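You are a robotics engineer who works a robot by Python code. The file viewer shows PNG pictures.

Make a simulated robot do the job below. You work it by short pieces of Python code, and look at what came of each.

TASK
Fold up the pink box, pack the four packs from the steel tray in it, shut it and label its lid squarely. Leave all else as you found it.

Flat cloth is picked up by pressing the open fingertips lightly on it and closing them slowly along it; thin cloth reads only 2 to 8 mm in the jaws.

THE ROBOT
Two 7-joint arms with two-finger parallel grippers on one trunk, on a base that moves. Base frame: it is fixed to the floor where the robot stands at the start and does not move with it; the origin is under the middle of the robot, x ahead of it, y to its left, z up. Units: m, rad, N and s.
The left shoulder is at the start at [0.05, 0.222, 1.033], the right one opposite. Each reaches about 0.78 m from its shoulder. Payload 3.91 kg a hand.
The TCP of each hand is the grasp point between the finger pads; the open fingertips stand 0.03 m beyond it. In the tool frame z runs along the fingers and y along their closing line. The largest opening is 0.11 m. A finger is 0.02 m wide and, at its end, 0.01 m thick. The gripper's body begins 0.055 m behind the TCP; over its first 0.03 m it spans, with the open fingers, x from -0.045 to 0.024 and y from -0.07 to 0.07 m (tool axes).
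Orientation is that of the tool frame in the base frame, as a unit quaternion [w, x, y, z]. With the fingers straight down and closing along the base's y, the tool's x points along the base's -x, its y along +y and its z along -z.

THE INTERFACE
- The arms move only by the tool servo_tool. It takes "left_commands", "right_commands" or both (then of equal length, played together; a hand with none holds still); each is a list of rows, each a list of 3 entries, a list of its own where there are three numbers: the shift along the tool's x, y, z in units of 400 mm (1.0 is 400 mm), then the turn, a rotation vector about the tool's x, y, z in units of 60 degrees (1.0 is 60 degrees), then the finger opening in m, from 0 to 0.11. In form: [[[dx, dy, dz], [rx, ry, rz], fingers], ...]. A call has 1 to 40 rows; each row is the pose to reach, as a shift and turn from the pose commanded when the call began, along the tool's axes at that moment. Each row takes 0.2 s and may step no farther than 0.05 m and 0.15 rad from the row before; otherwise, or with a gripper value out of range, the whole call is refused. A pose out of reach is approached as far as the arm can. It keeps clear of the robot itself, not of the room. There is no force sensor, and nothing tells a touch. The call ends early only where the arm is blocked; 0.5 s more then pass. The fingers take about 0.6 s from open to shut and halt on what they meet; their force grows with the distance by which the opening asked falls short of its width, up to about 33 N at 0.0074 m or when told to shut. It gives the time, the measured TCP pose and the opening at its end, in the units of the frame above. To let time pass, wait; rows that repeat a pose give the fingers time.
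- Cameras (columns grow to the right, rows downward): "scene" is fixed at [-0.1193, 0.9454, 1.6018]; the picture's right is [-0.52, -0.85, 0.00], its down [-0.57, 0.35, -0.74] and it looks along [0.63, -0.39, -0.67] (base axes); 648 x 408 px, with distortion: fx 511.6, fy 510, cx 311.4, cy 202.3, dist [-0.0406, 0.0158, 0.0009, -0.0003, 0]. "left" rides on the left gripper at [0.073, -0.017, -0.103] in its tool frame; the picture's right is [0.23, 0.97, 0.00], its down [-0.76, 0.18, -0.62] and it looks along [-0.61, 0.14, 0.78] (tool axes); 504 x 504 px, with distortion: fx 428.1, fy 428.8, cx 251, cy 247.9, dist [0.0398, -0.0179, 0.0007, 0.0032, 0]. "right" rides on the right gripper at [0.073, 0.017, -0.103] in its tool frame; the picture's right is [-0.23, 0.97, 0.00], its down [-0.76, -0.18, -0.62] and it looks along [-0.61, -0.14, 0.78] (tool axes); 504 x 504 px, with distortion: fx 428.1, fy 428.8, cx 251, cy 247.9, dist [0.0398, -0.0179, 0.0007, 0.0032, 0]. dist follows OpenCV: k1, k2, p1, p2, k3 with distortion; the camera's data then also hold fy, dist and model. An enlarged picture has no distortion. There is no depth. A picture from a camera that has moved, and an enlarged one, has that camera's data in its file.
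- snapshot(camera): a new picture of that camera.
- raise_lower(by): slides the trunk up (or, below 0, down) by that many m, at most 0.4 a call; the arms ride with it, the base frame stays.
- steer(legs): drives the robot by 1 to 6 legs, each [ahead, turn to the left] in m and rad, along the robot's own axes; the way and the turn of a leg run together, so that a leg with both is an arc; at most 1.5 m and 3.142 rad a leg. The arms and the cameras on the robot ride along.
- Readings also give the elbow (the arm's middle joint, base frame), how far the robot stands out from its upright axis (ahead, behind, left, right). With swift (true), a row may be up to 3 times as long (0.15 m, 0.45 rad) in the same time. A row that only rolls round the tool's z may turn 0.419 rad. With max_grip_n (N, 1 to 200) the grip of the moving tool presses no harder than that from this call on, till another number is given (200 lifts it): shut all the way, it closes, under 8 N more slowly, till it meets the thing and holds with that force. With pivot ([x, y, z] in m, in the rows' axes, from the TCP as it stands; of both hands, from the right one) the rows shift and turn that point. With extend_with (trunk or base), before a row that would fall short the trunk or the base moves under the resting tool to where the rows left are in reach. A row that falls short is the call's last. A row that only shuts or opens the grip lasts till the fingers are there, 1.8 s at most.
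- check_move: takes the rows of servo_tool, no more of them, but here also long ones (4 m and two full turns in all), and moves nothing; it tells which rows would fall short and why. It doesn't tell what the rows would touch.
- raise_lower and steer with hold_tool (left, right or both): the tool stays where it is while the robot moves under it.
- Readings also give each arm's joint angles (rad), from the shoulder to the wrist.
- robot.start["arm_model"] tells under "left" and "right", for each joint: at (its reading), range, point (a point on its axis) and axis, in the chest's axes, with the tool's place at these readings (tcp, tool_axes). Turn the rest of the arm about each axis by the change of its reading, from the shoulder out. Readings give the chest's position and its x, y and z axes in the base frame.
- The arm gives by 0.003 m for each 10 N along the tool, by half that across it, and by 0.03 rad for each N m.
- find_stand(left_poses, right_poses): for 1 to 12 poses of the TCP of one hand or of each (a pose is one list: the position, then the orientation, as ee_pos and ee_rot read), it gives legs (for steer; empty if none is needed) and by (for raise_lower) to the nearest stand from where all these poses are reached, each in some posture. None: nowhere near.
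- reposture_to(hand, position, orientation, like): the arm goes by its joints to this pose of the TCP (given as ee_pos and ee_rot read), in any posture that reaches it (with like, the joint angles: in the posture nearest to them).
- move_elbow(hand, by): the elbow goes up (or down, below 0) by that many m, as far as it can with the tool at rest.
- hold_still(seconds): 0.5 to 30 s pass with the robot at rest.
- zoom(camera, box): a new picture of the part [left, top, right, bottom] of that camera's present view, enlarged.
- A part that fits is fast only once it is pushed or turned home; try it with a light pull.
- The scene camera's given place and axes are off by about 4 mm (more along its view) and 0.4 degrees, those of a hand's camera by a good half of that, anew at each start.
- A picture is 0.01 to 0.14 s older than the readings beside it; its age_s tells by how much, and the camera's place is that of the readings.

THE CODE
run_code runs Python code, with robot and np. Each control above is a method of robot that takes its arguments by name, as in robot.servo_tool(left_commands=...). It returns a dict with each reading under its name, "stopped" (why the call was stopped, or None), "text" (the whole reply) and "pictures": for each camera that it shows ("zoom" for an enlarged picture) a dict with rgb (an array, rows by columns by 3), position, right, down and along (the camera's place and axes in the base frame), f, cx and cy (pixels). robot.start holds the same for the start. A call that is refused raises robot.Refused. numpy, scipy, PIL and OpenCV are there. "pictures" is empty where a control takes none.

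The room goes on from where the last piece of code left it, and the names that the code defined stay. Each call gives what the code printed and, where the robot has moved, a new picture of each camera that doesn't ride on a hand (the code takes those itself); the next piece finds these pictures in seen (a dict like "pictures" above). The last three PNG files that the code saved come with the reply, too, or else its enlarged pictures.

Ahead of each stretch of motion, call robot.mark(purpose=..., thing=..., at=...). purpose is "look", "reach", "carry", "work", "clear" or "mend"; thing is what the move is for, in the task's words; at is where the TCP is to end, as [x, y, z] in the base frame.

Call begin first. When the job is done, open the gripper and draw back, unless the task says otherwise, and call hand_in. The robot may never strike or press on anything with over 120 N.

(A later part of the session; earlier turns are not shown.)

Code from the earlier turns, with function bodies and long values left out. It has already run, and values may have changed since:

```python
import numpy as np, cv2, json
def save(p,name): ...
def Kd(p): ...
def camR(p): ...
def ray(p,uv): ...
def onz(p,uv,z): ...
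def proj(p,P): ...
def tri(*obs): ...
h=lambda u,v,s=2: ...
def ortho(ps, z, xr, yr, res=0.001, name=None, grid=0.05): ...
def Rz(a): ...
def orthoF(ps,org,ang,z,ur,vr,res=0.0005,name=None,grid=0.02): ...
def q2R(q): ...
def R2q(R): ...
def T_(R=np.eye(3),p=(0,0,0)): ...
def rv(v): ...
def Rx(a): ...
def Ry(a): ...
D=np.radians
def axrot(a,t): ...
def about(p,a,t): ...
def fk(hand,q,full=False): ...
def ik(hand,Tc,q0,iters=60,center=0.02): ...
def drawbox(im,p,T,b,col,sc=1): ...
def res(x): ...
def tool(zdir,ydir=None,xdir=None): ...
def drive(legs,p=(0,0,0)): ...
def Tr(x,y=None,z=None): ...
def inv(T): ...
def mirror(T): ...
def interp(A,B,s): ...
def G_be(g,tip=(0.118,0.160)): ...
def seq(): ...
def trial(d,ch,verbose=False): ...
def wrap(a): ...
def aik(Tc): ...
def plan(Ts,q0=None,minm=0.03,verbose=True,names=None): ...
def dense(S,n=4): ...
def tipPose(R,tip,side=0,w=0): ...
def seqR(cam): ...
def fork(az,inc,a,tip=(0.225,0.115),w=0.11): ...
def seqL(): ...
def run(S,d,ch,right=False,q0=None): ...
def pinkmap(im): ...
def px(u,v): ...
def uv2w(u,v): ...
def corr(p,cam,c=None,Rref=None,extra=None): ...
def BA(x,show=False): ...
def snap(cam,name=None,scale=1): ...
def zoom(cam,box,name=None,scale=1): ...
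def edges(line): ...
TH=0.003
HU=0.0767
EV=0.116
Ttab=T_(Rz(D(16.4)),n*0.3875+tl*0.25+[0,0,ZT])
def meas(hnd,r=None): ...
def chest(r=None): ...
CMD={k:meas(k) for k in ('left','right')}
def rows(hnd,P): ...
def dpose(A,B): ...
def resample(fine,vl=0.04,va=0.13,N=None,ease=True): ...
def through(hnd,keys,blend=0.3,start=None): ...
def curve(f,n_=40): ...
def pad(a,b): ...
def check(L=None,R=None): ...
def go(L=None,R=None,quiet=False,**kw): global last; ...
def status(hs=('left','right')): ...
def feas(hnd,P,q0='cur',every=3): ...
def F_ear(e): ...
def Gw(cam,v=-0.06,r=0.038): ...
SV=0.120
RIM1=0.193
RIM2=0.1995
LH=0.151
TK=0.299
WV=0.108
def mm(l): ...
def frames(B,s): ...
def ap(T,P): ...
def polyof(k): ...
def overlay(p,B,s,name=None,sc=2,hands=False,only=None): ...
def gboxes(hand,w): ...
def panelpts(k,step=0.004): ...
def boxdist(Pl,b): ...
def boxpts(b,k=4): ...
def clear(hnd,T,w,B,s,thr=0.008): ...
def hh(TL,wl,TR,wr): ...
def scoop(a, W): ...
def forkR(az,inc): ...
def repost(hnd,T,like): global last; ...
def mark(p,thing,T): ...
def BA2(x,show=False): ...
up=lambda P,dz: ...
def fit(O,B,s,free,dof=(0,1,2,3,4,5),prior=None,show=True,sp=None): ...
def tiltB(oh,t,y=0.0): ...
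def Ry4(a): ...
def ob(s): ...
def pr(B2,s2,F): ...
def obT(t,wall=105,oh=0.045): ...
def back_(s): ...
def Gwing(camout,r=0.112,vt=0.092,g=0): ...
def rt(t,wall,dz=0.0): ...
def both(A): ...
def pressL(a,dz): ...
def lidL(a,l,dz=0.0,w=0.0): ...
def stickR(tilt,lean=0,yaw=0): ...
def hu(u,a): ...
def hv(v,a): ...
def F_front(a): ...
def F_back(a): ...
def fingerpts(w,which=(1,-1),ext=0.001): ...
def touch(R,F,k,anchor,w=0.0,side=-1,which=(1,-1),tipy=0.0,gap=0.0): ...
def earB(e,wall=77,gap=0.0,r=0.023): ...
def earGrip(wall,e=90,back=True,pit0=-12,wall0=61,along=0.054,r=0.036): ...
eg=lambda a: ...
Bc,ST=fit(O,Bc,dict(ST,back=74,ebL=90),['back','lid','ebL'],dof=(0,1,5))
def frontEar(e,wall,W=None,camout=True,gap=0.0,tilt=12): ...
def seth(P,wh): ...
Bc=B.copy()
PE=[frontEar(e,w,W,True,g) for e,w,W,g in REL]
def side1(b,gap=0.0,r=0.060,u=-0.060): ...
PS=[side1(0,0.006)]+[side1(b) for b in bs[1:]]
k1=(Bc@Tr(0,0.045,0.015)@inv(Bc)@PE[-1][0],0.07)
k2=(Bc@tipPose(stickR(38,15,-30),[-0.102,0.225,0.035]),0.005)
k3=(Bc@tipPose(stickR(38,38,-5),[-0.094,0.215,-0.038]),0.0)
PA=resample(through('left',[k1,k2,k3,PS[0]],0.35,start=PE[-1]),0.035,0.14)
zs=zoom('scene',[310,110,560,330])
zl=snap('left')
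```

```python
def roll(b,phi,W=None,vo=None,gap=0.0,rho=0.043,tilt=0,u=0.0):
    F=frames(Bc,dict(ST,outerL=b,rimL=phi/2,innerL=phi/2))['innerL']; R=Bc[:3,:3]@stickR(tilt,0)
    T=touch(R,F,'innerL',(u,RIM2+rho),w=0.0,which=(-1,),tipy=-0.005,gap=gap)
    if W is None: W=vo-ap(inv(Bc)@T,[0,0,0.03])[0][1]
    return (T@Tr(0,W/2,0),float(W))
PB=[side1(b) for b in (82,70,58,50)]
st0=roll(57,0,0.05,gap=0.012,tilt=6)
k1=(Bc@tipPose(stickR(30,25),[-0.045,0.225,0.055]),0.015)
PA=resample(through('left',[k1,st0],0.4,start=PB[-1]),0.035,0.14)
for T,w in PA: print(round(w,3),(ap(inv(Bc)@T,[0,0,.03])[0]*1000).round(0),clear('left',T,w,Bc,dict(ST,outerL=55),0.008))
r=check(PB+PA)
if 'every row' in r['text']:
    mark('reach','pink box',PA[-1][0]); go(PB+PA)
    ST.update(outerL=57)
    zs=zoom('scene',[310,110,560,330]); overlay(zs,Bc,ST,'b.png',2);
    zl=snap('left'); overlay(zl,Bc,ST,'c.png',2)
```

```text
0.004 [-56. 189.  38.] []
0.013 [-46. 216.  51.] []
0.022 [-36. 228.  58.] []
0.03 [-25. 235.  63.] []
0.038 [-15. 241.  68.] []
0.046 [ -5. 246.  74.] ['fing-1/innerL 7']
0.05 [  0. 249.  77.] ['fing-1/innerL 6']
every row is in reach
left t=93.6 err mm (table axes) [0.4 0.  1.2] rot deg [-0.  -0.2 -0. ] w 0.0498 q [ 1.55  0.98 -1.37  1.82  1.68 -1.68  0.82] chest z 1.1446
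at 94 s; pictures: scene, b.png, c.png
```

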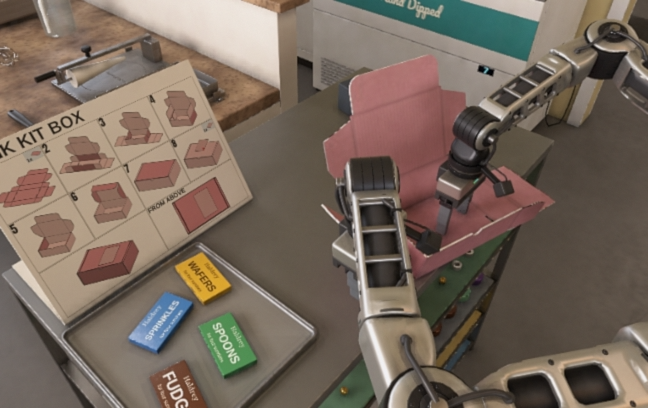

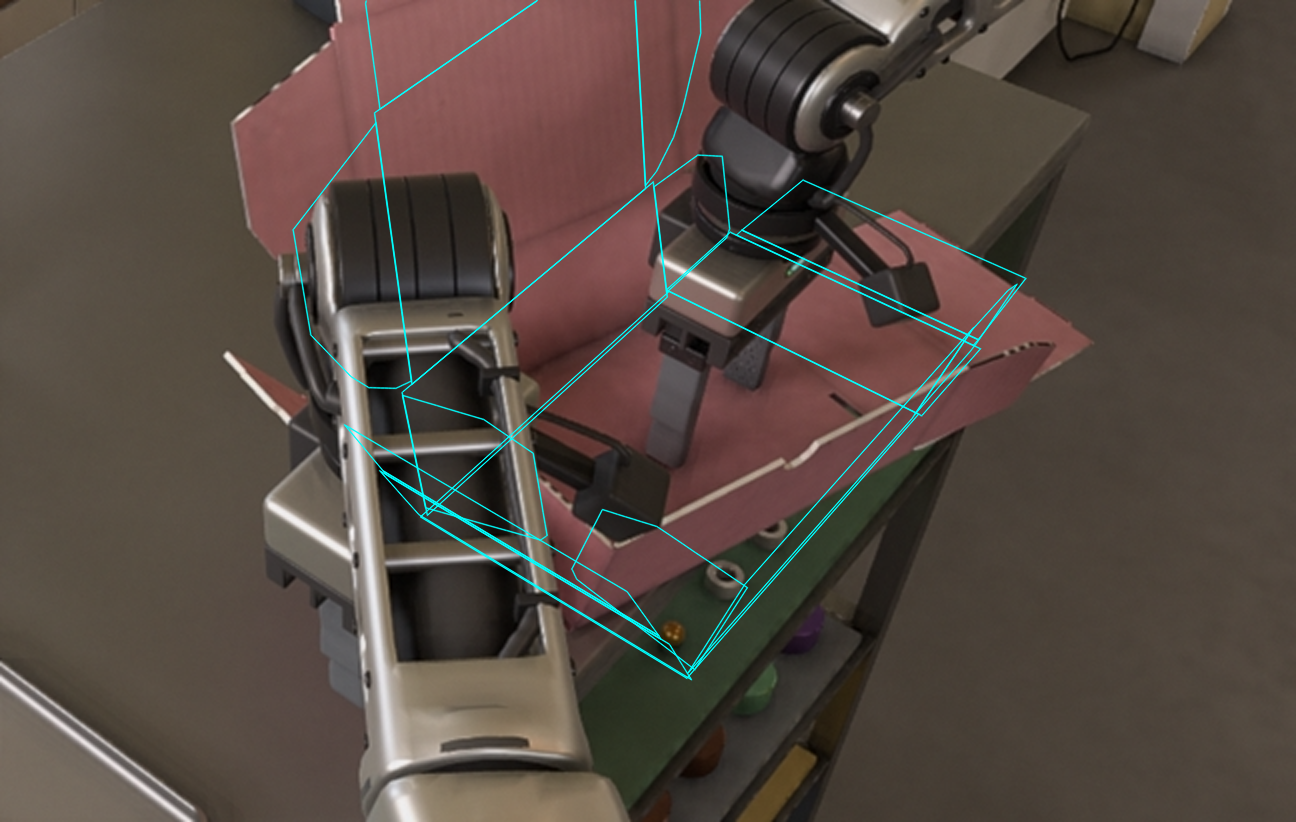

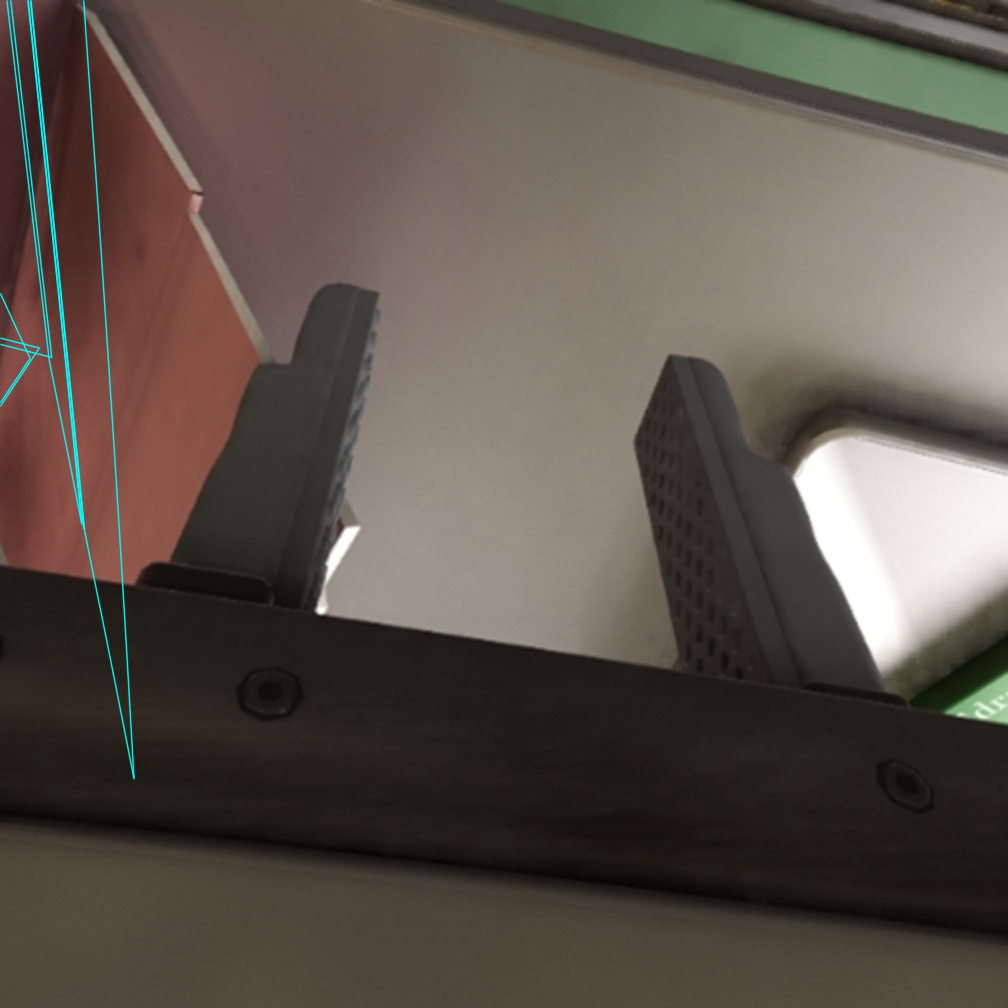

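```python
zr=snap('right','a.png',2)
O=[(zs,2,'innerR',(-71.5,270),(1091,341)),(zs,2,'innerR',(71.5,270),(899,210)),(zs,2,'floor',(-24.8,-112),(833,395)),(zs,2,'front',(-150.2,116,-1.5),(616,547)),(zs,2,'front',(-150.2,11,-1.5),(781,462)),
 (zs,2,'wingL',(272,171.8),(236,125)),(zs,2,'wingL',(217,171.8),(251,228)),(zs,2,'innerL',(71.5,270,-1.5),(226,354)),
 (zl,2,'outerL',(-78.5,193,-1.5),(197,193)),(zl,2,'outerL',(-78.5,121,-1.5),(83,7)),(zl,2,'innerL',(-71.5,270,-1.5),(352,527))]
B,s=fit(O,Bc@T_(Rz(D(-20)),[0.015,0,0]),dict(ST,outerL=42),['front','back','outerL','innerL'],dof=(0,1,5),sp=[.05,.05,1,1,1,1])
overlay(zs,B,s,'b.png',2); print(clear('left',meas('left'),0.05,B,s,0.01),clear('right',meas('right'),0.07,B,s,0.03)); status()
print('holder in box frame',ap(inv(B)@meas('right'),[[0,.04,.03],[0,-.04,.03]]))
```

```text
innerR [-71.5 270. ] 1.7
  innerR [ 71.5 270. ] 0.5
  floor [ -24.8 -112. ] 1.3
  front [-150.2  116.    -1.5] 1.0
  front [-150.2   11.    -1.5] 1.5
  wingL [272.  171.8] 0.6
  wingL [217.  171.8] 0.9
  innerL [ 71.5 270.   -1.5] 1.3
  outerL [-78.5 193.   -1.5] 0.0
  outerL [-78.5 121.   -1.5] 1.5
  innerL [-71.5 270.   -1.5] 0.8
box in table frame mm [58.2 -4.   3. ] rot deg [  0.    0.  -16.5] {'front': np.float64(78.3), 'back': np.float64(68.9), 'outerL': np.float64(47.5), 'innerL': np.float64(2.0)}
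['tip-1/innerL -2', 'fing-1/innerL -0'] ['tip+1/floor 2', 'fing+1/floor 27', 'tip-1/floor 2', 'fing-1/floor 27', 'tip+1/TABLE 5', 'fing+1/TABLE 30', 'tip-1/TABLE 5', 'fing-1/TABLE 30']
left t=93.6 err mm (table axes) [0.4 0.  1.2] rot deg [-0.  -0.2 -0. ] w 0.0498 q [ 1.55  0.98 -1.37  1.82  1.68 -1.68  0.82] chest z 1.1446
right t=93.6 err mm (table axes) [0.3 1.3 5. ] rot deg [-0.1 -0.5  0. ] w 0.0696 q [ 1.83  0.34 -1.96  1.68 -1.36  1.25 -1.86] chest z 1.1446
holder in box frame [[-0.0165 -0.0005  0.002 ]
 [ 0.0063 -0.0771  0.002 ]]
at 94 s; pictures: a.png, b.png
```

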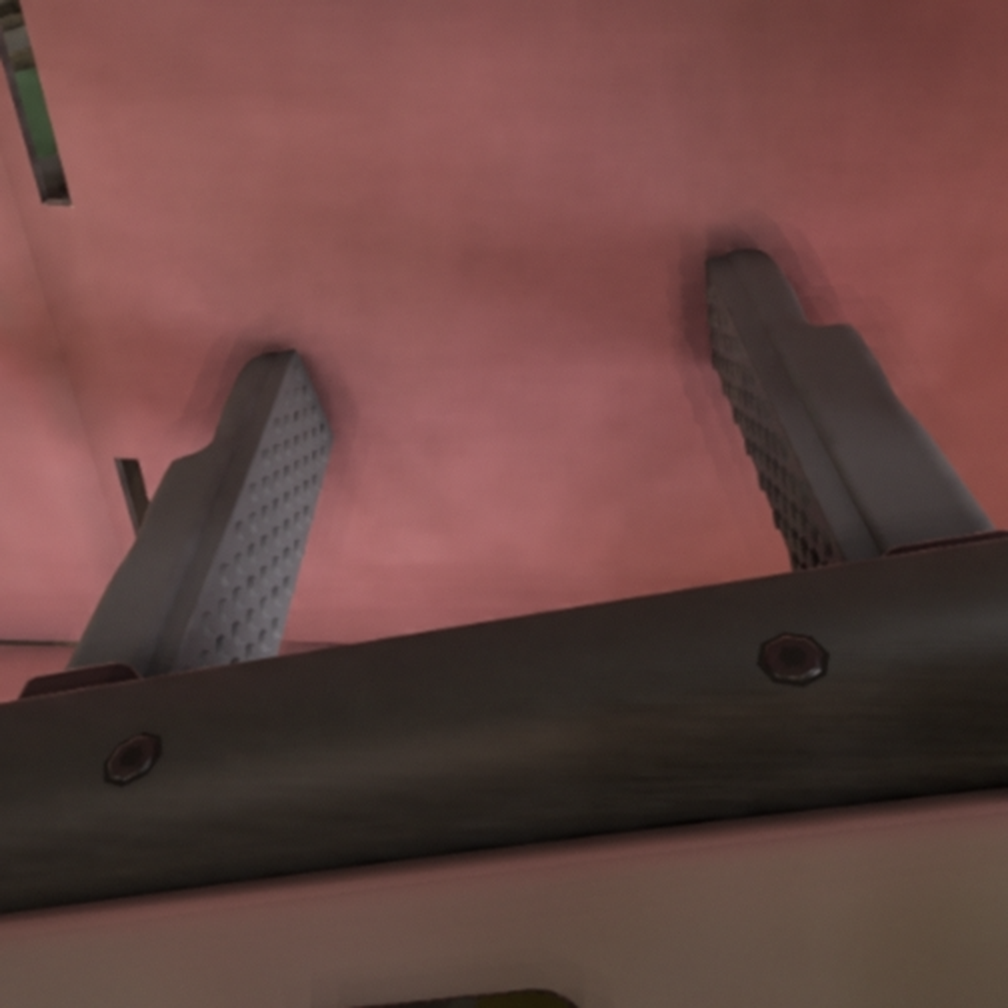

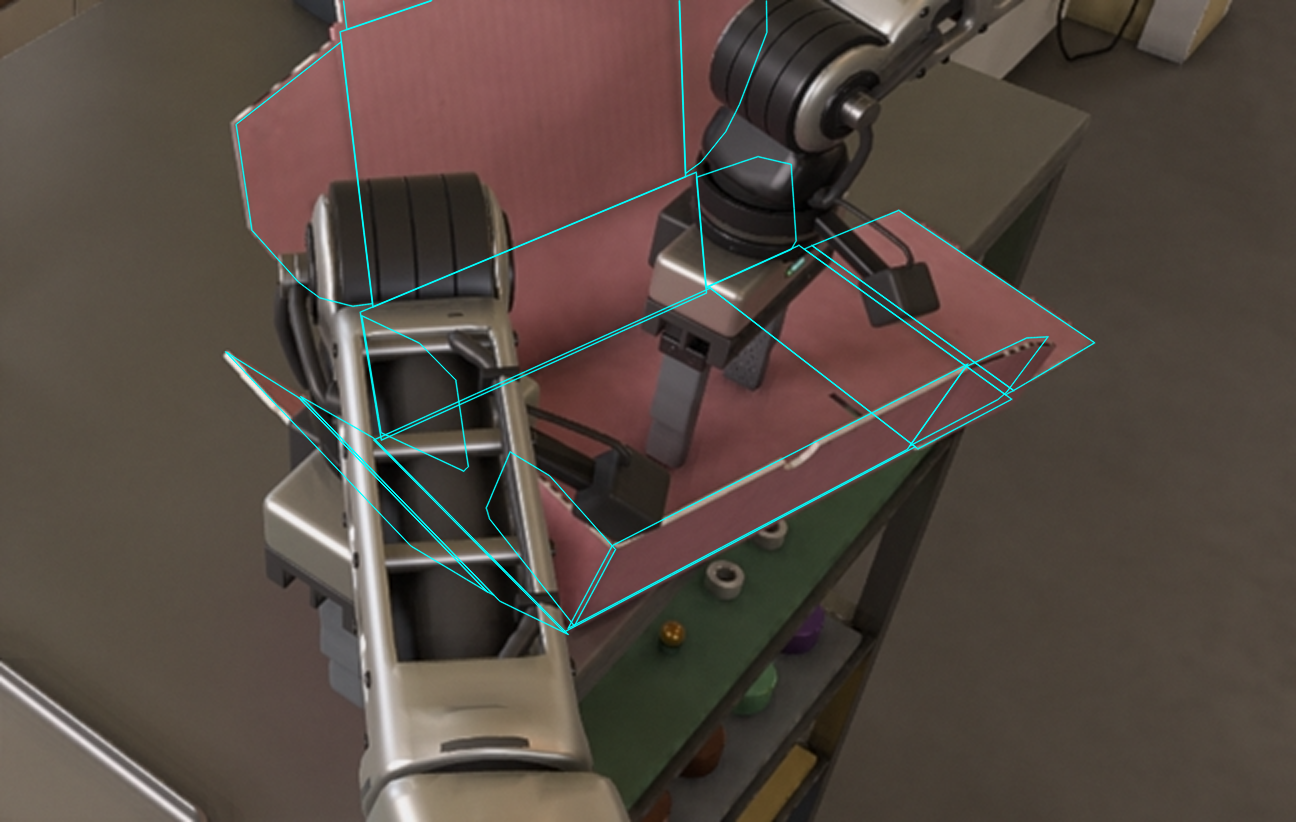

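```python
O+=[(zr,2,'floor',(-24.8,-110),(71,205)),(zr,2,'floor',(-24.8,-114.2),(42,204)),(zr,2,'floor',(25,-110),(137,459)),(zr,2,'floor',(25,-114.2),(115,459))]
Bc,ST=fit(O,B,s,['front','back','outerL','innerL'],dof=(0,1,5),sp=[.05,.05,1,1,1,1],show=False)
ST['innerL']=0
def Gback(vt=0.106,r=0.066,g=2):
    z=np.array([-np.sin(D(g)),-np.cos(D(g)),0]); return mirror(tipPose(tool(z,xdir=[1,0,0]),[HU+r,vt,-TH/2]))
Fb=Bc@F_back(D(ST['back']))
print(clear('right',Fb@Gback(),0.003,Bc,ST,0.015))
preR=(Fb@Gback(0.215,0.072,6),0.045)
c0=CMD['right']; k1=(Tr(0,0,0.10)@c0@Tr(0,-0.01,0),0.06)
k2=(interp(k1[0],preR[0],0.5),0.05); k2[0][:3,3]=ap(Bc,[0.035,-0.225,0.125])[0]
PR=resample(through('right',[k1,k2,preR],0.35),0.04,0.14)
for T,w in PR: print((ap(inv(Bc)@T,[0,0,.03])[0]*1000).round(0),clear('right',T,w,Bc,ST,0.012))
Bg=Ttab@Tr(0.037,-0.002,TH); Bsave=Bc
Bc=Bg; st0=roll(47,0,0.05,gap=0.022,tilt=6,u=0.015); Bc=Bsave
c1=CMD['left']; PL=resample(through('left',[(Bg@Tr(-0.008,0.03,0)@inv(Bg)@c1,0.05),(Bg@Tr(-0.005,0.04,0.008)@inv(Bg)@c1,0.05)]),0.02,0.14)
print((ap(inv(Bg)@st0[0],[0,0,.03])[0]*1000).round(0),(ap(inv(Bg)@PL[-1][0],[0,0,.03])[0]*1000).round(0))
for s_ in (0,0.3,0.6,1): print(clear('left',*PL[-1],interp(Bc,Bg,s_),ST,0.02))
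r=check(PL,PR+[(Fb@Gback(0.16,0.068,3),0.04),(Fb@Gback(0.12),0.03),(Fb@Gback(),0.03)])
```

```text
box in table frame mm [58.1 -4.2  3. ] rot deg [  0.    0.  -16.5] {'front': np.float64(78.3), 'back': np.float64(68.8), 'outerL': np.float64(47.4), 'innerL': np.float64(2.1)}
['tip+1/back 0', 'fing+1/back 13', 'tip-1/back -0', 'fing-1/back 13', 'tip+1/lid 0', 'tip-1/lid -0', 'tip+1/wingR 0', 'fing+1/wingR 6', 'tip-1/wingR -0', 'fing-1/wingR 5', 'tip+1/ebR 0', 'fing+1/ebR 0', 'tip-1/ebR -0', 'fing-1/ebR -0', 'rail/ebR 2', 'motor/ebR 7', 'wrist/TABLE 11']
[ -5. -42.  16.] []
[ -4. -46.  55.] []
[ -2. -59.  85.] []
[  0. -78.  94.] []
[  2. -96.  97.] []
[   4. -113.   98.] []
[   6. -131.   99.] []
[   9. -148.  100.] []
[  12. -164.  101.] []
[  16. -178.  101.] []
[  21. -189.  101.] []
[  27. -198.   99.] []
[  34. -204.   97.] []
[  41. -207.   94.] []
[  50. -208.   90.] []
[  59. -209.   86.] []
[  68. -210.   82.] []
[  78. -211.   77.] []
[  88. -212.   73.] []
[  98. -214.   68.] []
[ 103. -215.   66.] []
[ 15. 275.  46.] [ -4. 289.  85.]
[]
[]
[]
[]
every row is in reach
at 94 s; pictures: scene
```

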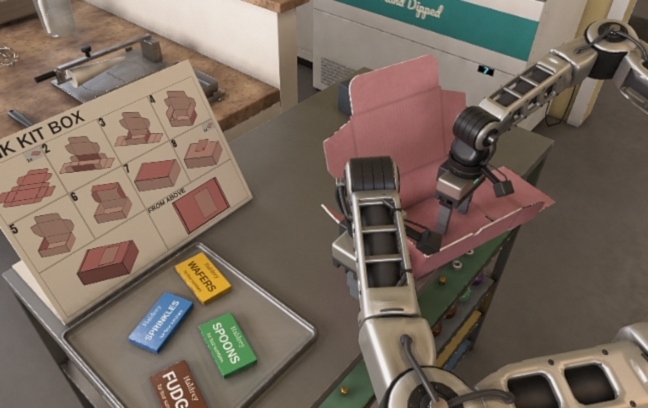

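```python
import inspect
status()
print(ST)
print(len(PL),len(PR))
p=snap('scene','s.png',2)
```

```text
left t=93.6 err mm (table axes) [0.4 0.  1.2] rot deg [-0.  -0.2 -0. ] w 0.0498 q [ 1.55  0.98 -1.37  1.82  1.68 -1.68  0.82] chest z 1.1446
right t=93.6 err mm (table axes) [0.3 1.3 5. ] rot deg [-0.1 -0.5  0. ] w 0.0696 q [ 1.83  0.34 -1.96  1.68 -1.36  1.25 -1.86] chest z 1.1446
{'front': np.float64(78.31008791433014), 'back': np.float64(68.83074370633052), 'lid': np.float64(4.0264437353188285), 'tuck': 0, 'wingL': 0, 'wingR': 0, 'ebL': np.float64(92.04030029068872), 'ebR': 0, 'efL': 90, 'efR': 0, 'outerL': np.float64(47.36262576645328), 'outerR': 0, 'rimL': 0, 'rimR': 0, 'innerL': 0, 'innerR': 0}
4 21
at 94 s; pictures: s.png
```

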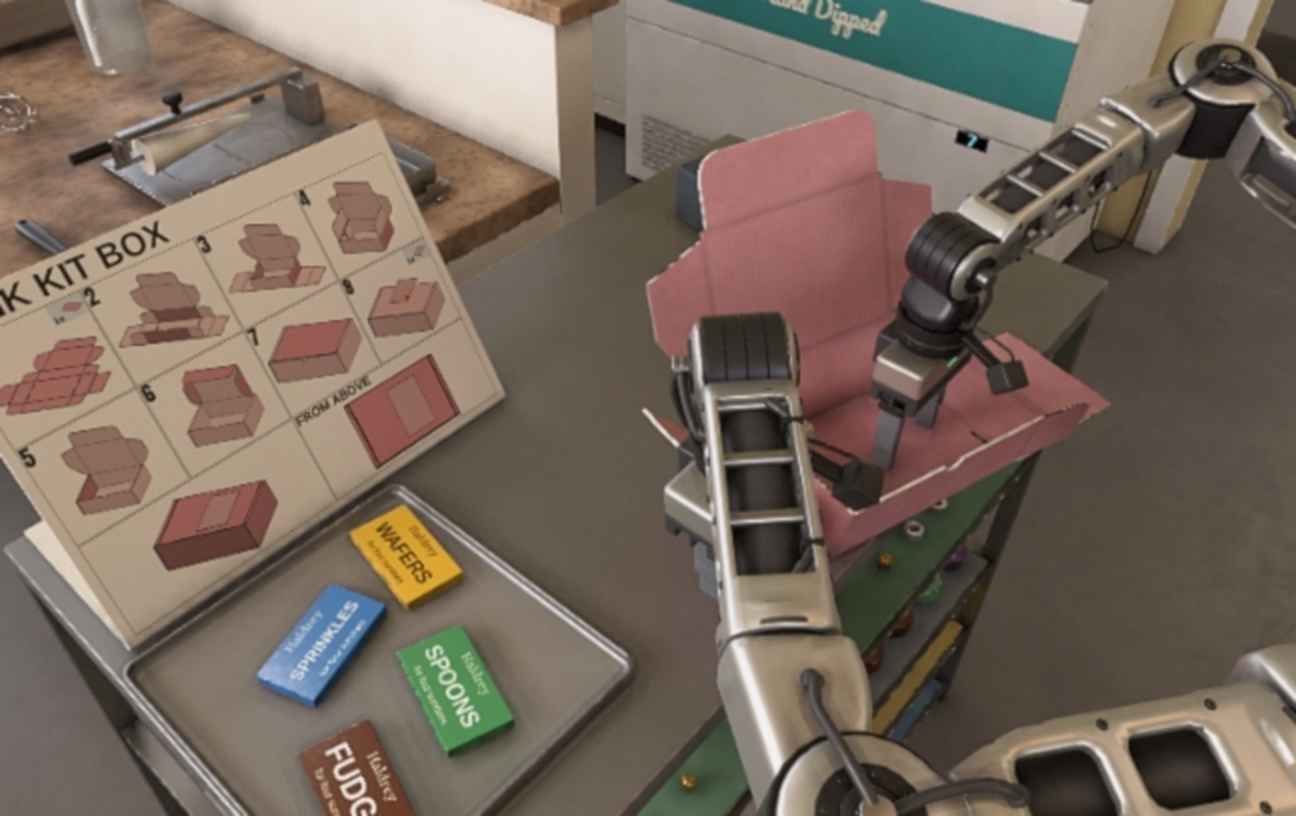

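```python
pl=snap('left','l.png',2); pr=snap('right','r.png',2)
```

```text
at 94 s; pictures: l.png, r.png
```

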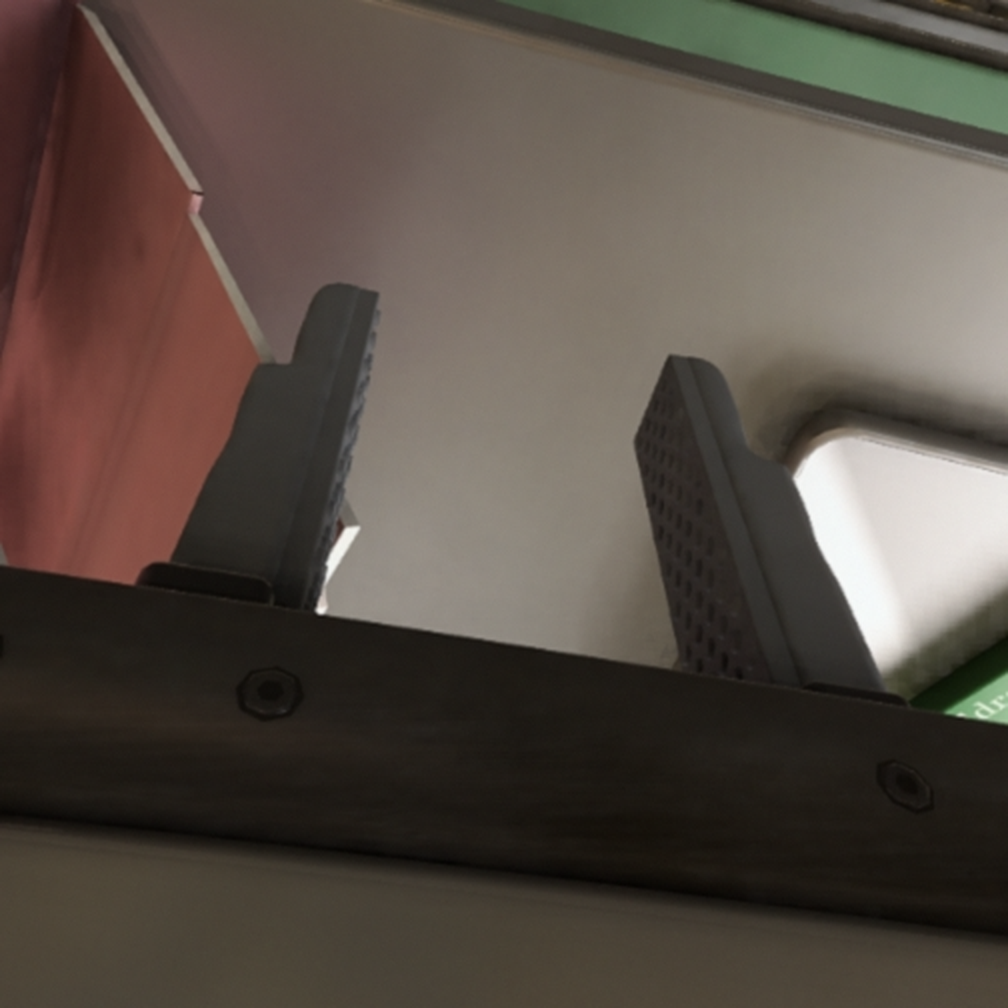

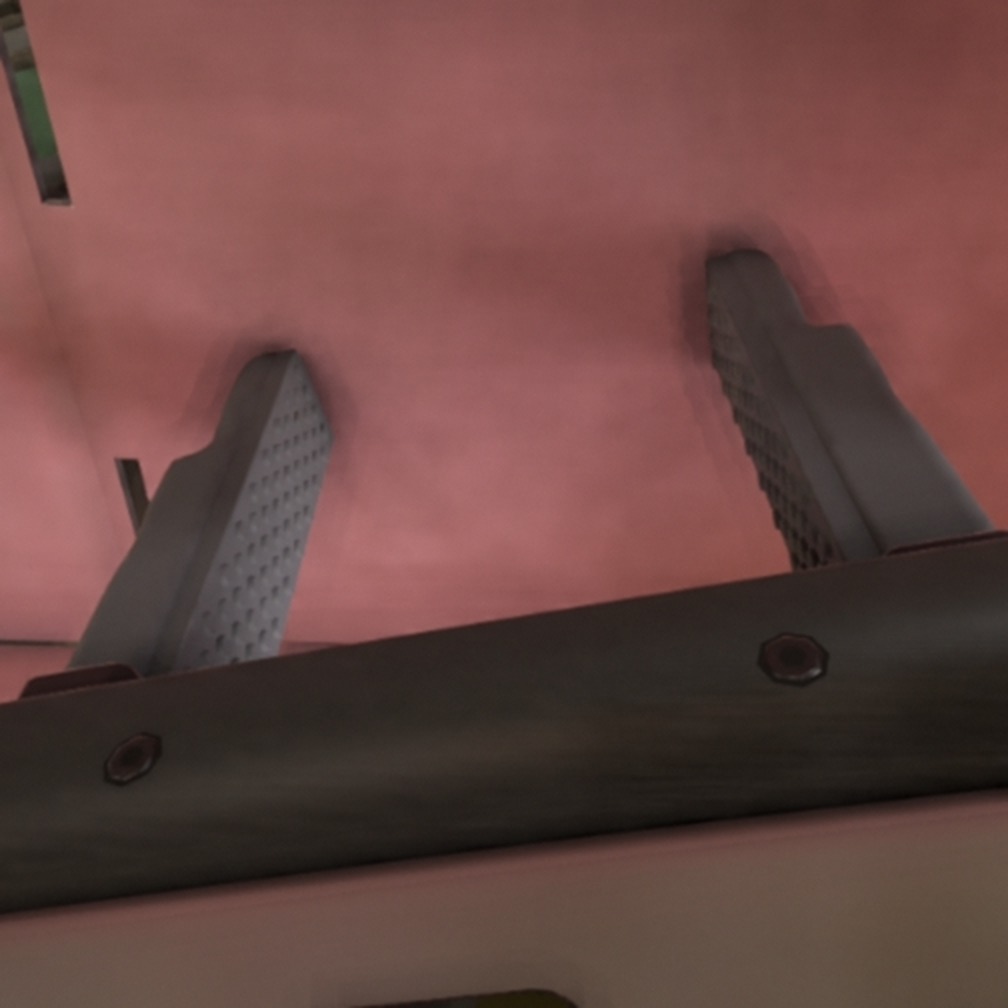

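```python
def show(P,B=None,every=1):
    B=Bc if B is None else B
    for i,(T,w) in enumerate(P):
        if i%every==0 or i==len(P)-1:
            X=inv(B)@T; print(i,(ap(X,[0,0,0.03])[0]*1000).round(0),'z',X[:3,2].round(2),'x',X[:3,0].round(2),'w %.3f'%w)
show(PL); show(PR,every=2)
print(gboxes('right',0.05))
print({k:(polyof(k)[:,:2]*1000).round(1).tolist() for k in frames(Bc,ST) if not k.endswith('R')})
print(HU,EV,SV,RIM1,RIM2,LH,TK,WV,TH)
```

```text
0 [-95. 241.  77.] z [ 0.03 -0.1  -0.99] x [-0.96 -0.28  0.  ] w 0.050
1 [-102.  254.   77.] z [ 0.03 -0.1  -0.99] x [-0.96 -0.28  0.  ] w 0.050
2 [-107.  266.   81.] z [ 0.03 -0.1  -0.99] x [-0.96 -0.28  0.  ] w 0.050
3 [-107.  272.   85.] z [ 0.03 -0.1  -0.99] x [-0.96 -0.28  0.  ] w 0.050
0 [ -5. -42.  16.] z [ 0.  0. -1.] x [-0.96 -0.28  0.  ] w 0.068
2 [ -2. -59.  85.] z [-0.05  0.03 -1.  ] x [-0.97 -0.23  0.04] w 0.061
4 [  2. -96.  97.] z [-0.21  0.13 -0.97] x [-0.98 -0.06  0.2 ] w 0.057
6 [   6. -131.   99.] z [-0.34  0.26 -0.9 ] x [-0.92  0.1   0.37] w 0.055
8 [  12. -164.  101.] z [-0.43  0.4  -0.81] x [-0.81  0.23  0.54] w 0.053
10 [  21. -189.  101.] z [-0.47  0.55 -0.69] x [-0.65  0.32  0.69] w 0.051
12 [  34. -204.   97.] z [-0.46  0.69 -0.56] x [-0.45  0.36  0.82] w 0.049
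14 [  50. -208.   90.] z [-0.4   0.81 -0.42] x [-0.23  0.36  0.91] w 0.048
16 [  68. -210.   82.] z [-0.3   0.91 -0.29] x [-0.    0.3   0.95] w 0.047
18 [  88. -212.   73.] z [-0.16  0.97 -0.17] x [0.21 0.2  0.96] w 0.046
20 [ 103. -215.   66.] z [-0.04  0.99 -0.1 ] x [0.36 0.1  0.93] w 0.045
[('tip+1', (-0.01, 0.01), (0.025, 0.035), (0.005, 0.03)), ('fing+1', (-0.011, 0.011), (0.025, 0.04), (-0.055, 0.005)), ('tip-1', (-0.01, 0.01), (-0.035, -0.025), (0.005, 0.03)), ('fing-1', (-0.011, 0.011), (-0.04, -0.025), (-0.055, 0.005)), ('rail', (-0.024, 0.024), (-0.062, 0.062), (-0.078, -0.055)), ('body', (-0.024, 0.024), (-0.06, 0.06), (-0.11, -0.078)), ('motor', (-0.045, 0), (-0.025, 0.025), (-0.11, -0.06)), ('flange', (-0.036, 0.036), (-0.036, 0.036), (-0.15, -0.11)), ('wrist', (-0.045, 0.045), (-0.045, 0.045), (-0.235, -0.15)), ('cam', (0.065, 0.1), (0.0010000000000000009, 0.037), (-0.135, -0.098)), ('camarm', (0.03, 0.07), (-0.015, 0.025), (-0.135, -0.115))]
{'floor': [[-76.7, -120.0], [76.7, -120.0], [76.7, 120.0], [-76.7, 120.0]], 'front': [[-76.7, -116.0], [-150.2, -116.0], [-150.2, 116.0], [-76.7, 116.0]], 'back': [[76.7, -116.0], [151.0, -116.0], [151.0, 116.0], [76.7, 116.0]], 'lid': [[151.0, -108.0], [299.0, -108.0], [299.0, 108.0], [151.0, 108.0]], 'tuck': [[299.0, -104.0], [350.0, -104.0], [363.0, -97.0], [368.5, -84.0], [368.5, 84.0], [363.0, 97.0], [350.0, 104.0], [299.0, 104.0]], 'wingL': [[153.0, 108.0], [156.0, 120.0], [168.0, 139.0], [181.0, 150.0], [217.0, 171.8], [272.0, 171.8], [294.0, 108.0]], 'ebL': [[80.0, 116.0], [80.0, 184.0], [84.0, 188.3], [132.0, 188.3], [145.0, 163.0], [148.0, 116.0]], 'efL': [[-80.0, 116.0], [-80.0, 184.0], [-84.0, 188.3], [-132.0, 188.3], [-145.0, 163.0], [-148.0, 116.0]], 'outerL': [[-78.5, 120.0], [78.5, 120.0], [78.5, 193.0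], [-78.5, 193.0]], 'rimL': [[-74.3, 193.0], [74.3, 193.0], [74.3, 199.5], [-74.3, 199.5]], 'innerL': [[-74.3, 199.5], [74.3, 199.5], [71.5, 270.0], [-71.5, 270.0]]}
0.0767 0.116 0.12 0.193 0.1995 0.151 0.299 0.108 0.003
at 94 s; pictures: none, as the robot has not moved
```

```python
mark('mend','pink box',PR[-1][0])
go(PL,PR)
ps=snap('scene','s.png',2); pr=snap('right','r.png',2); pl=snap('left','l.png',2)
overlay(pr,Bc,ST,'r.png',2); overlay(ps,Bc,ST,'s.png',2); overlay(pl,Bc,ST,'l.png',2)
```

```text
left t=98.1 err mm (table axes) [0.5 0.3 1.3] rot deg [-0.  -0.2 -0. ] w 0.0501 q [ 1.59  1.08 -1.39  1.8   1.7  -1.69  0.72] chest z 1.1419
right t=98.1 err mm (table axes) [0.7 1.1 0.7] rot deg [ 0.1 -0.  -0.1] w 0.0454 q [ 1.37  1.22 -1.83  1.43  0.12  1.09 -1.66] chest z 1.1419
at 98 s; pictures: scene, r.png, s.png, l.png
```

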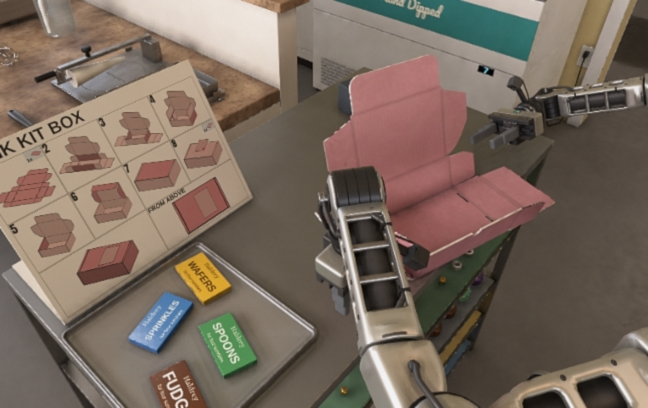

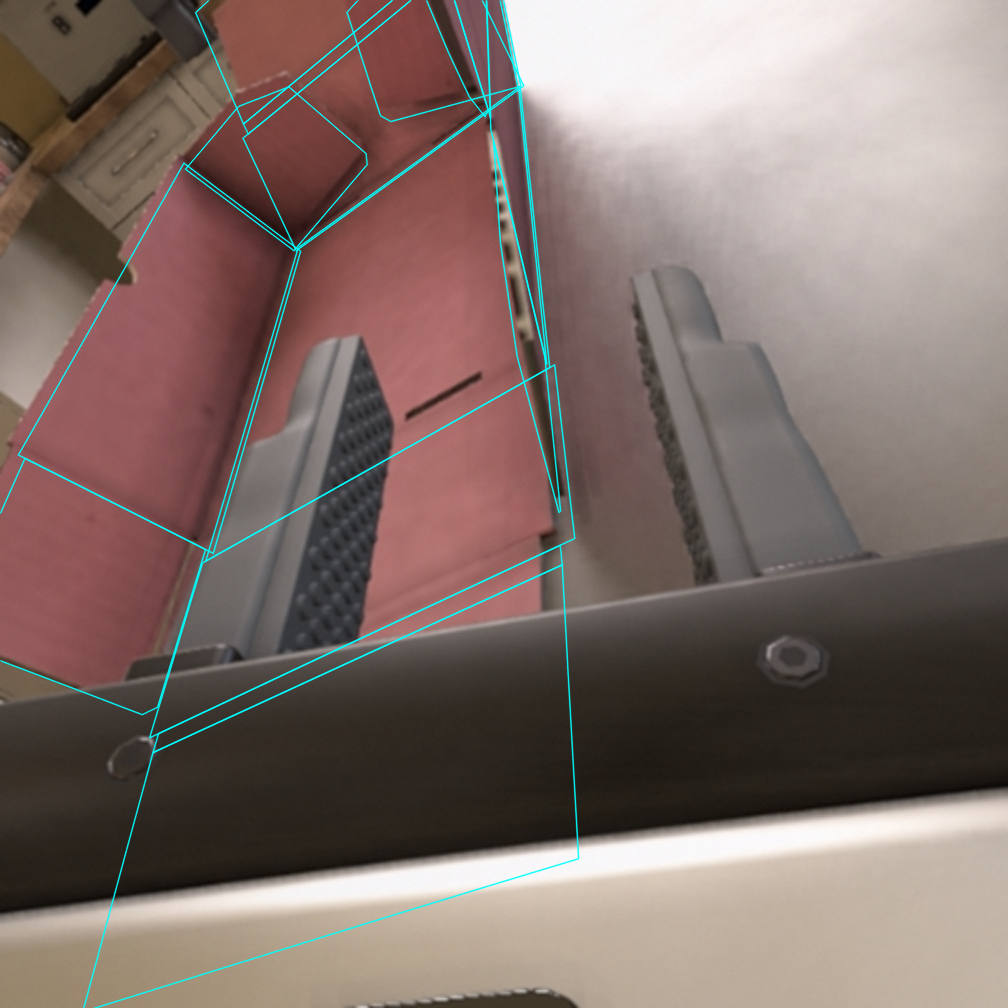

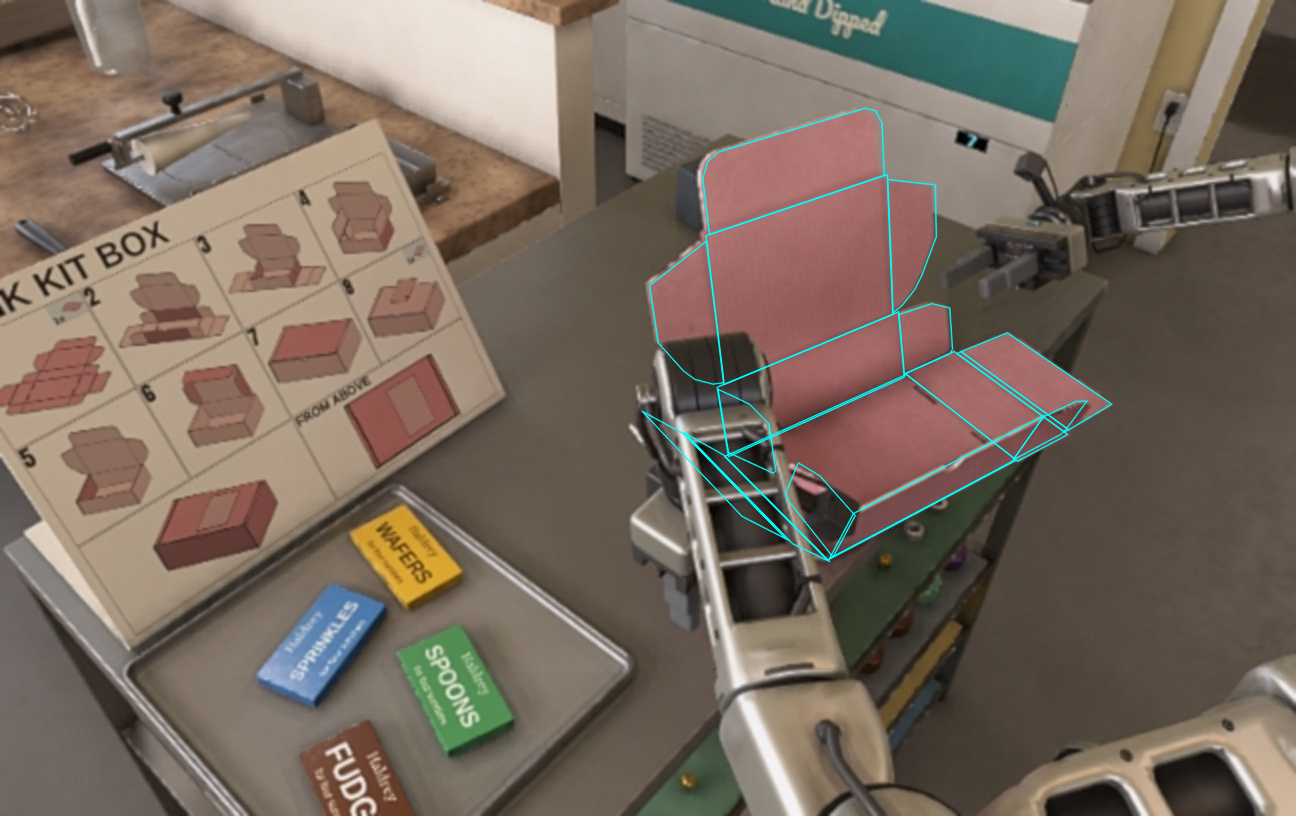

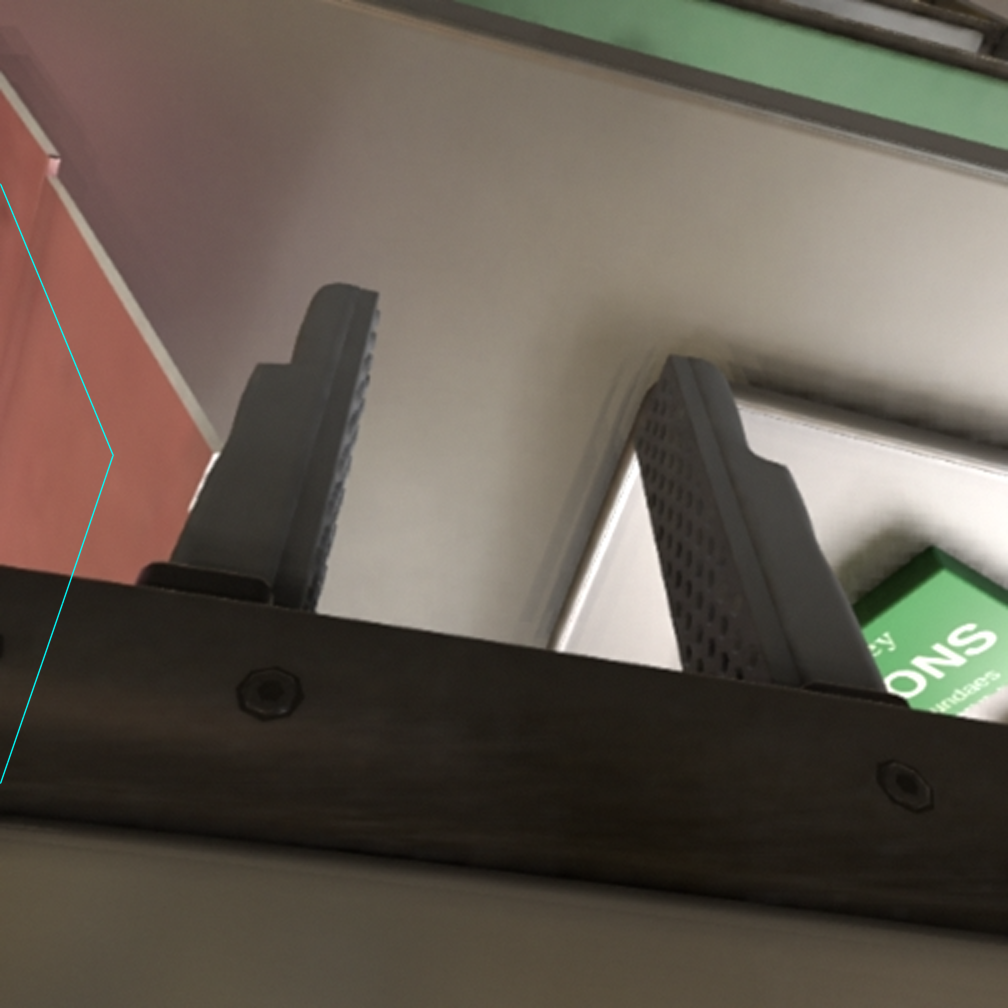

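```python
zr=zoom('right',[120,0,380,260],'zr.png',2)
zs=zoom('scene',[300,40,570,290],'zs.png',2)
pr=snap('right','r.png',2)
print(zr['rgb'].shape,zs['rgb'].shape)
```

```text
(504, 504, 3) (411, 648, 3)
at 98 s; pictures: zr.png, zs.png, r.png
```

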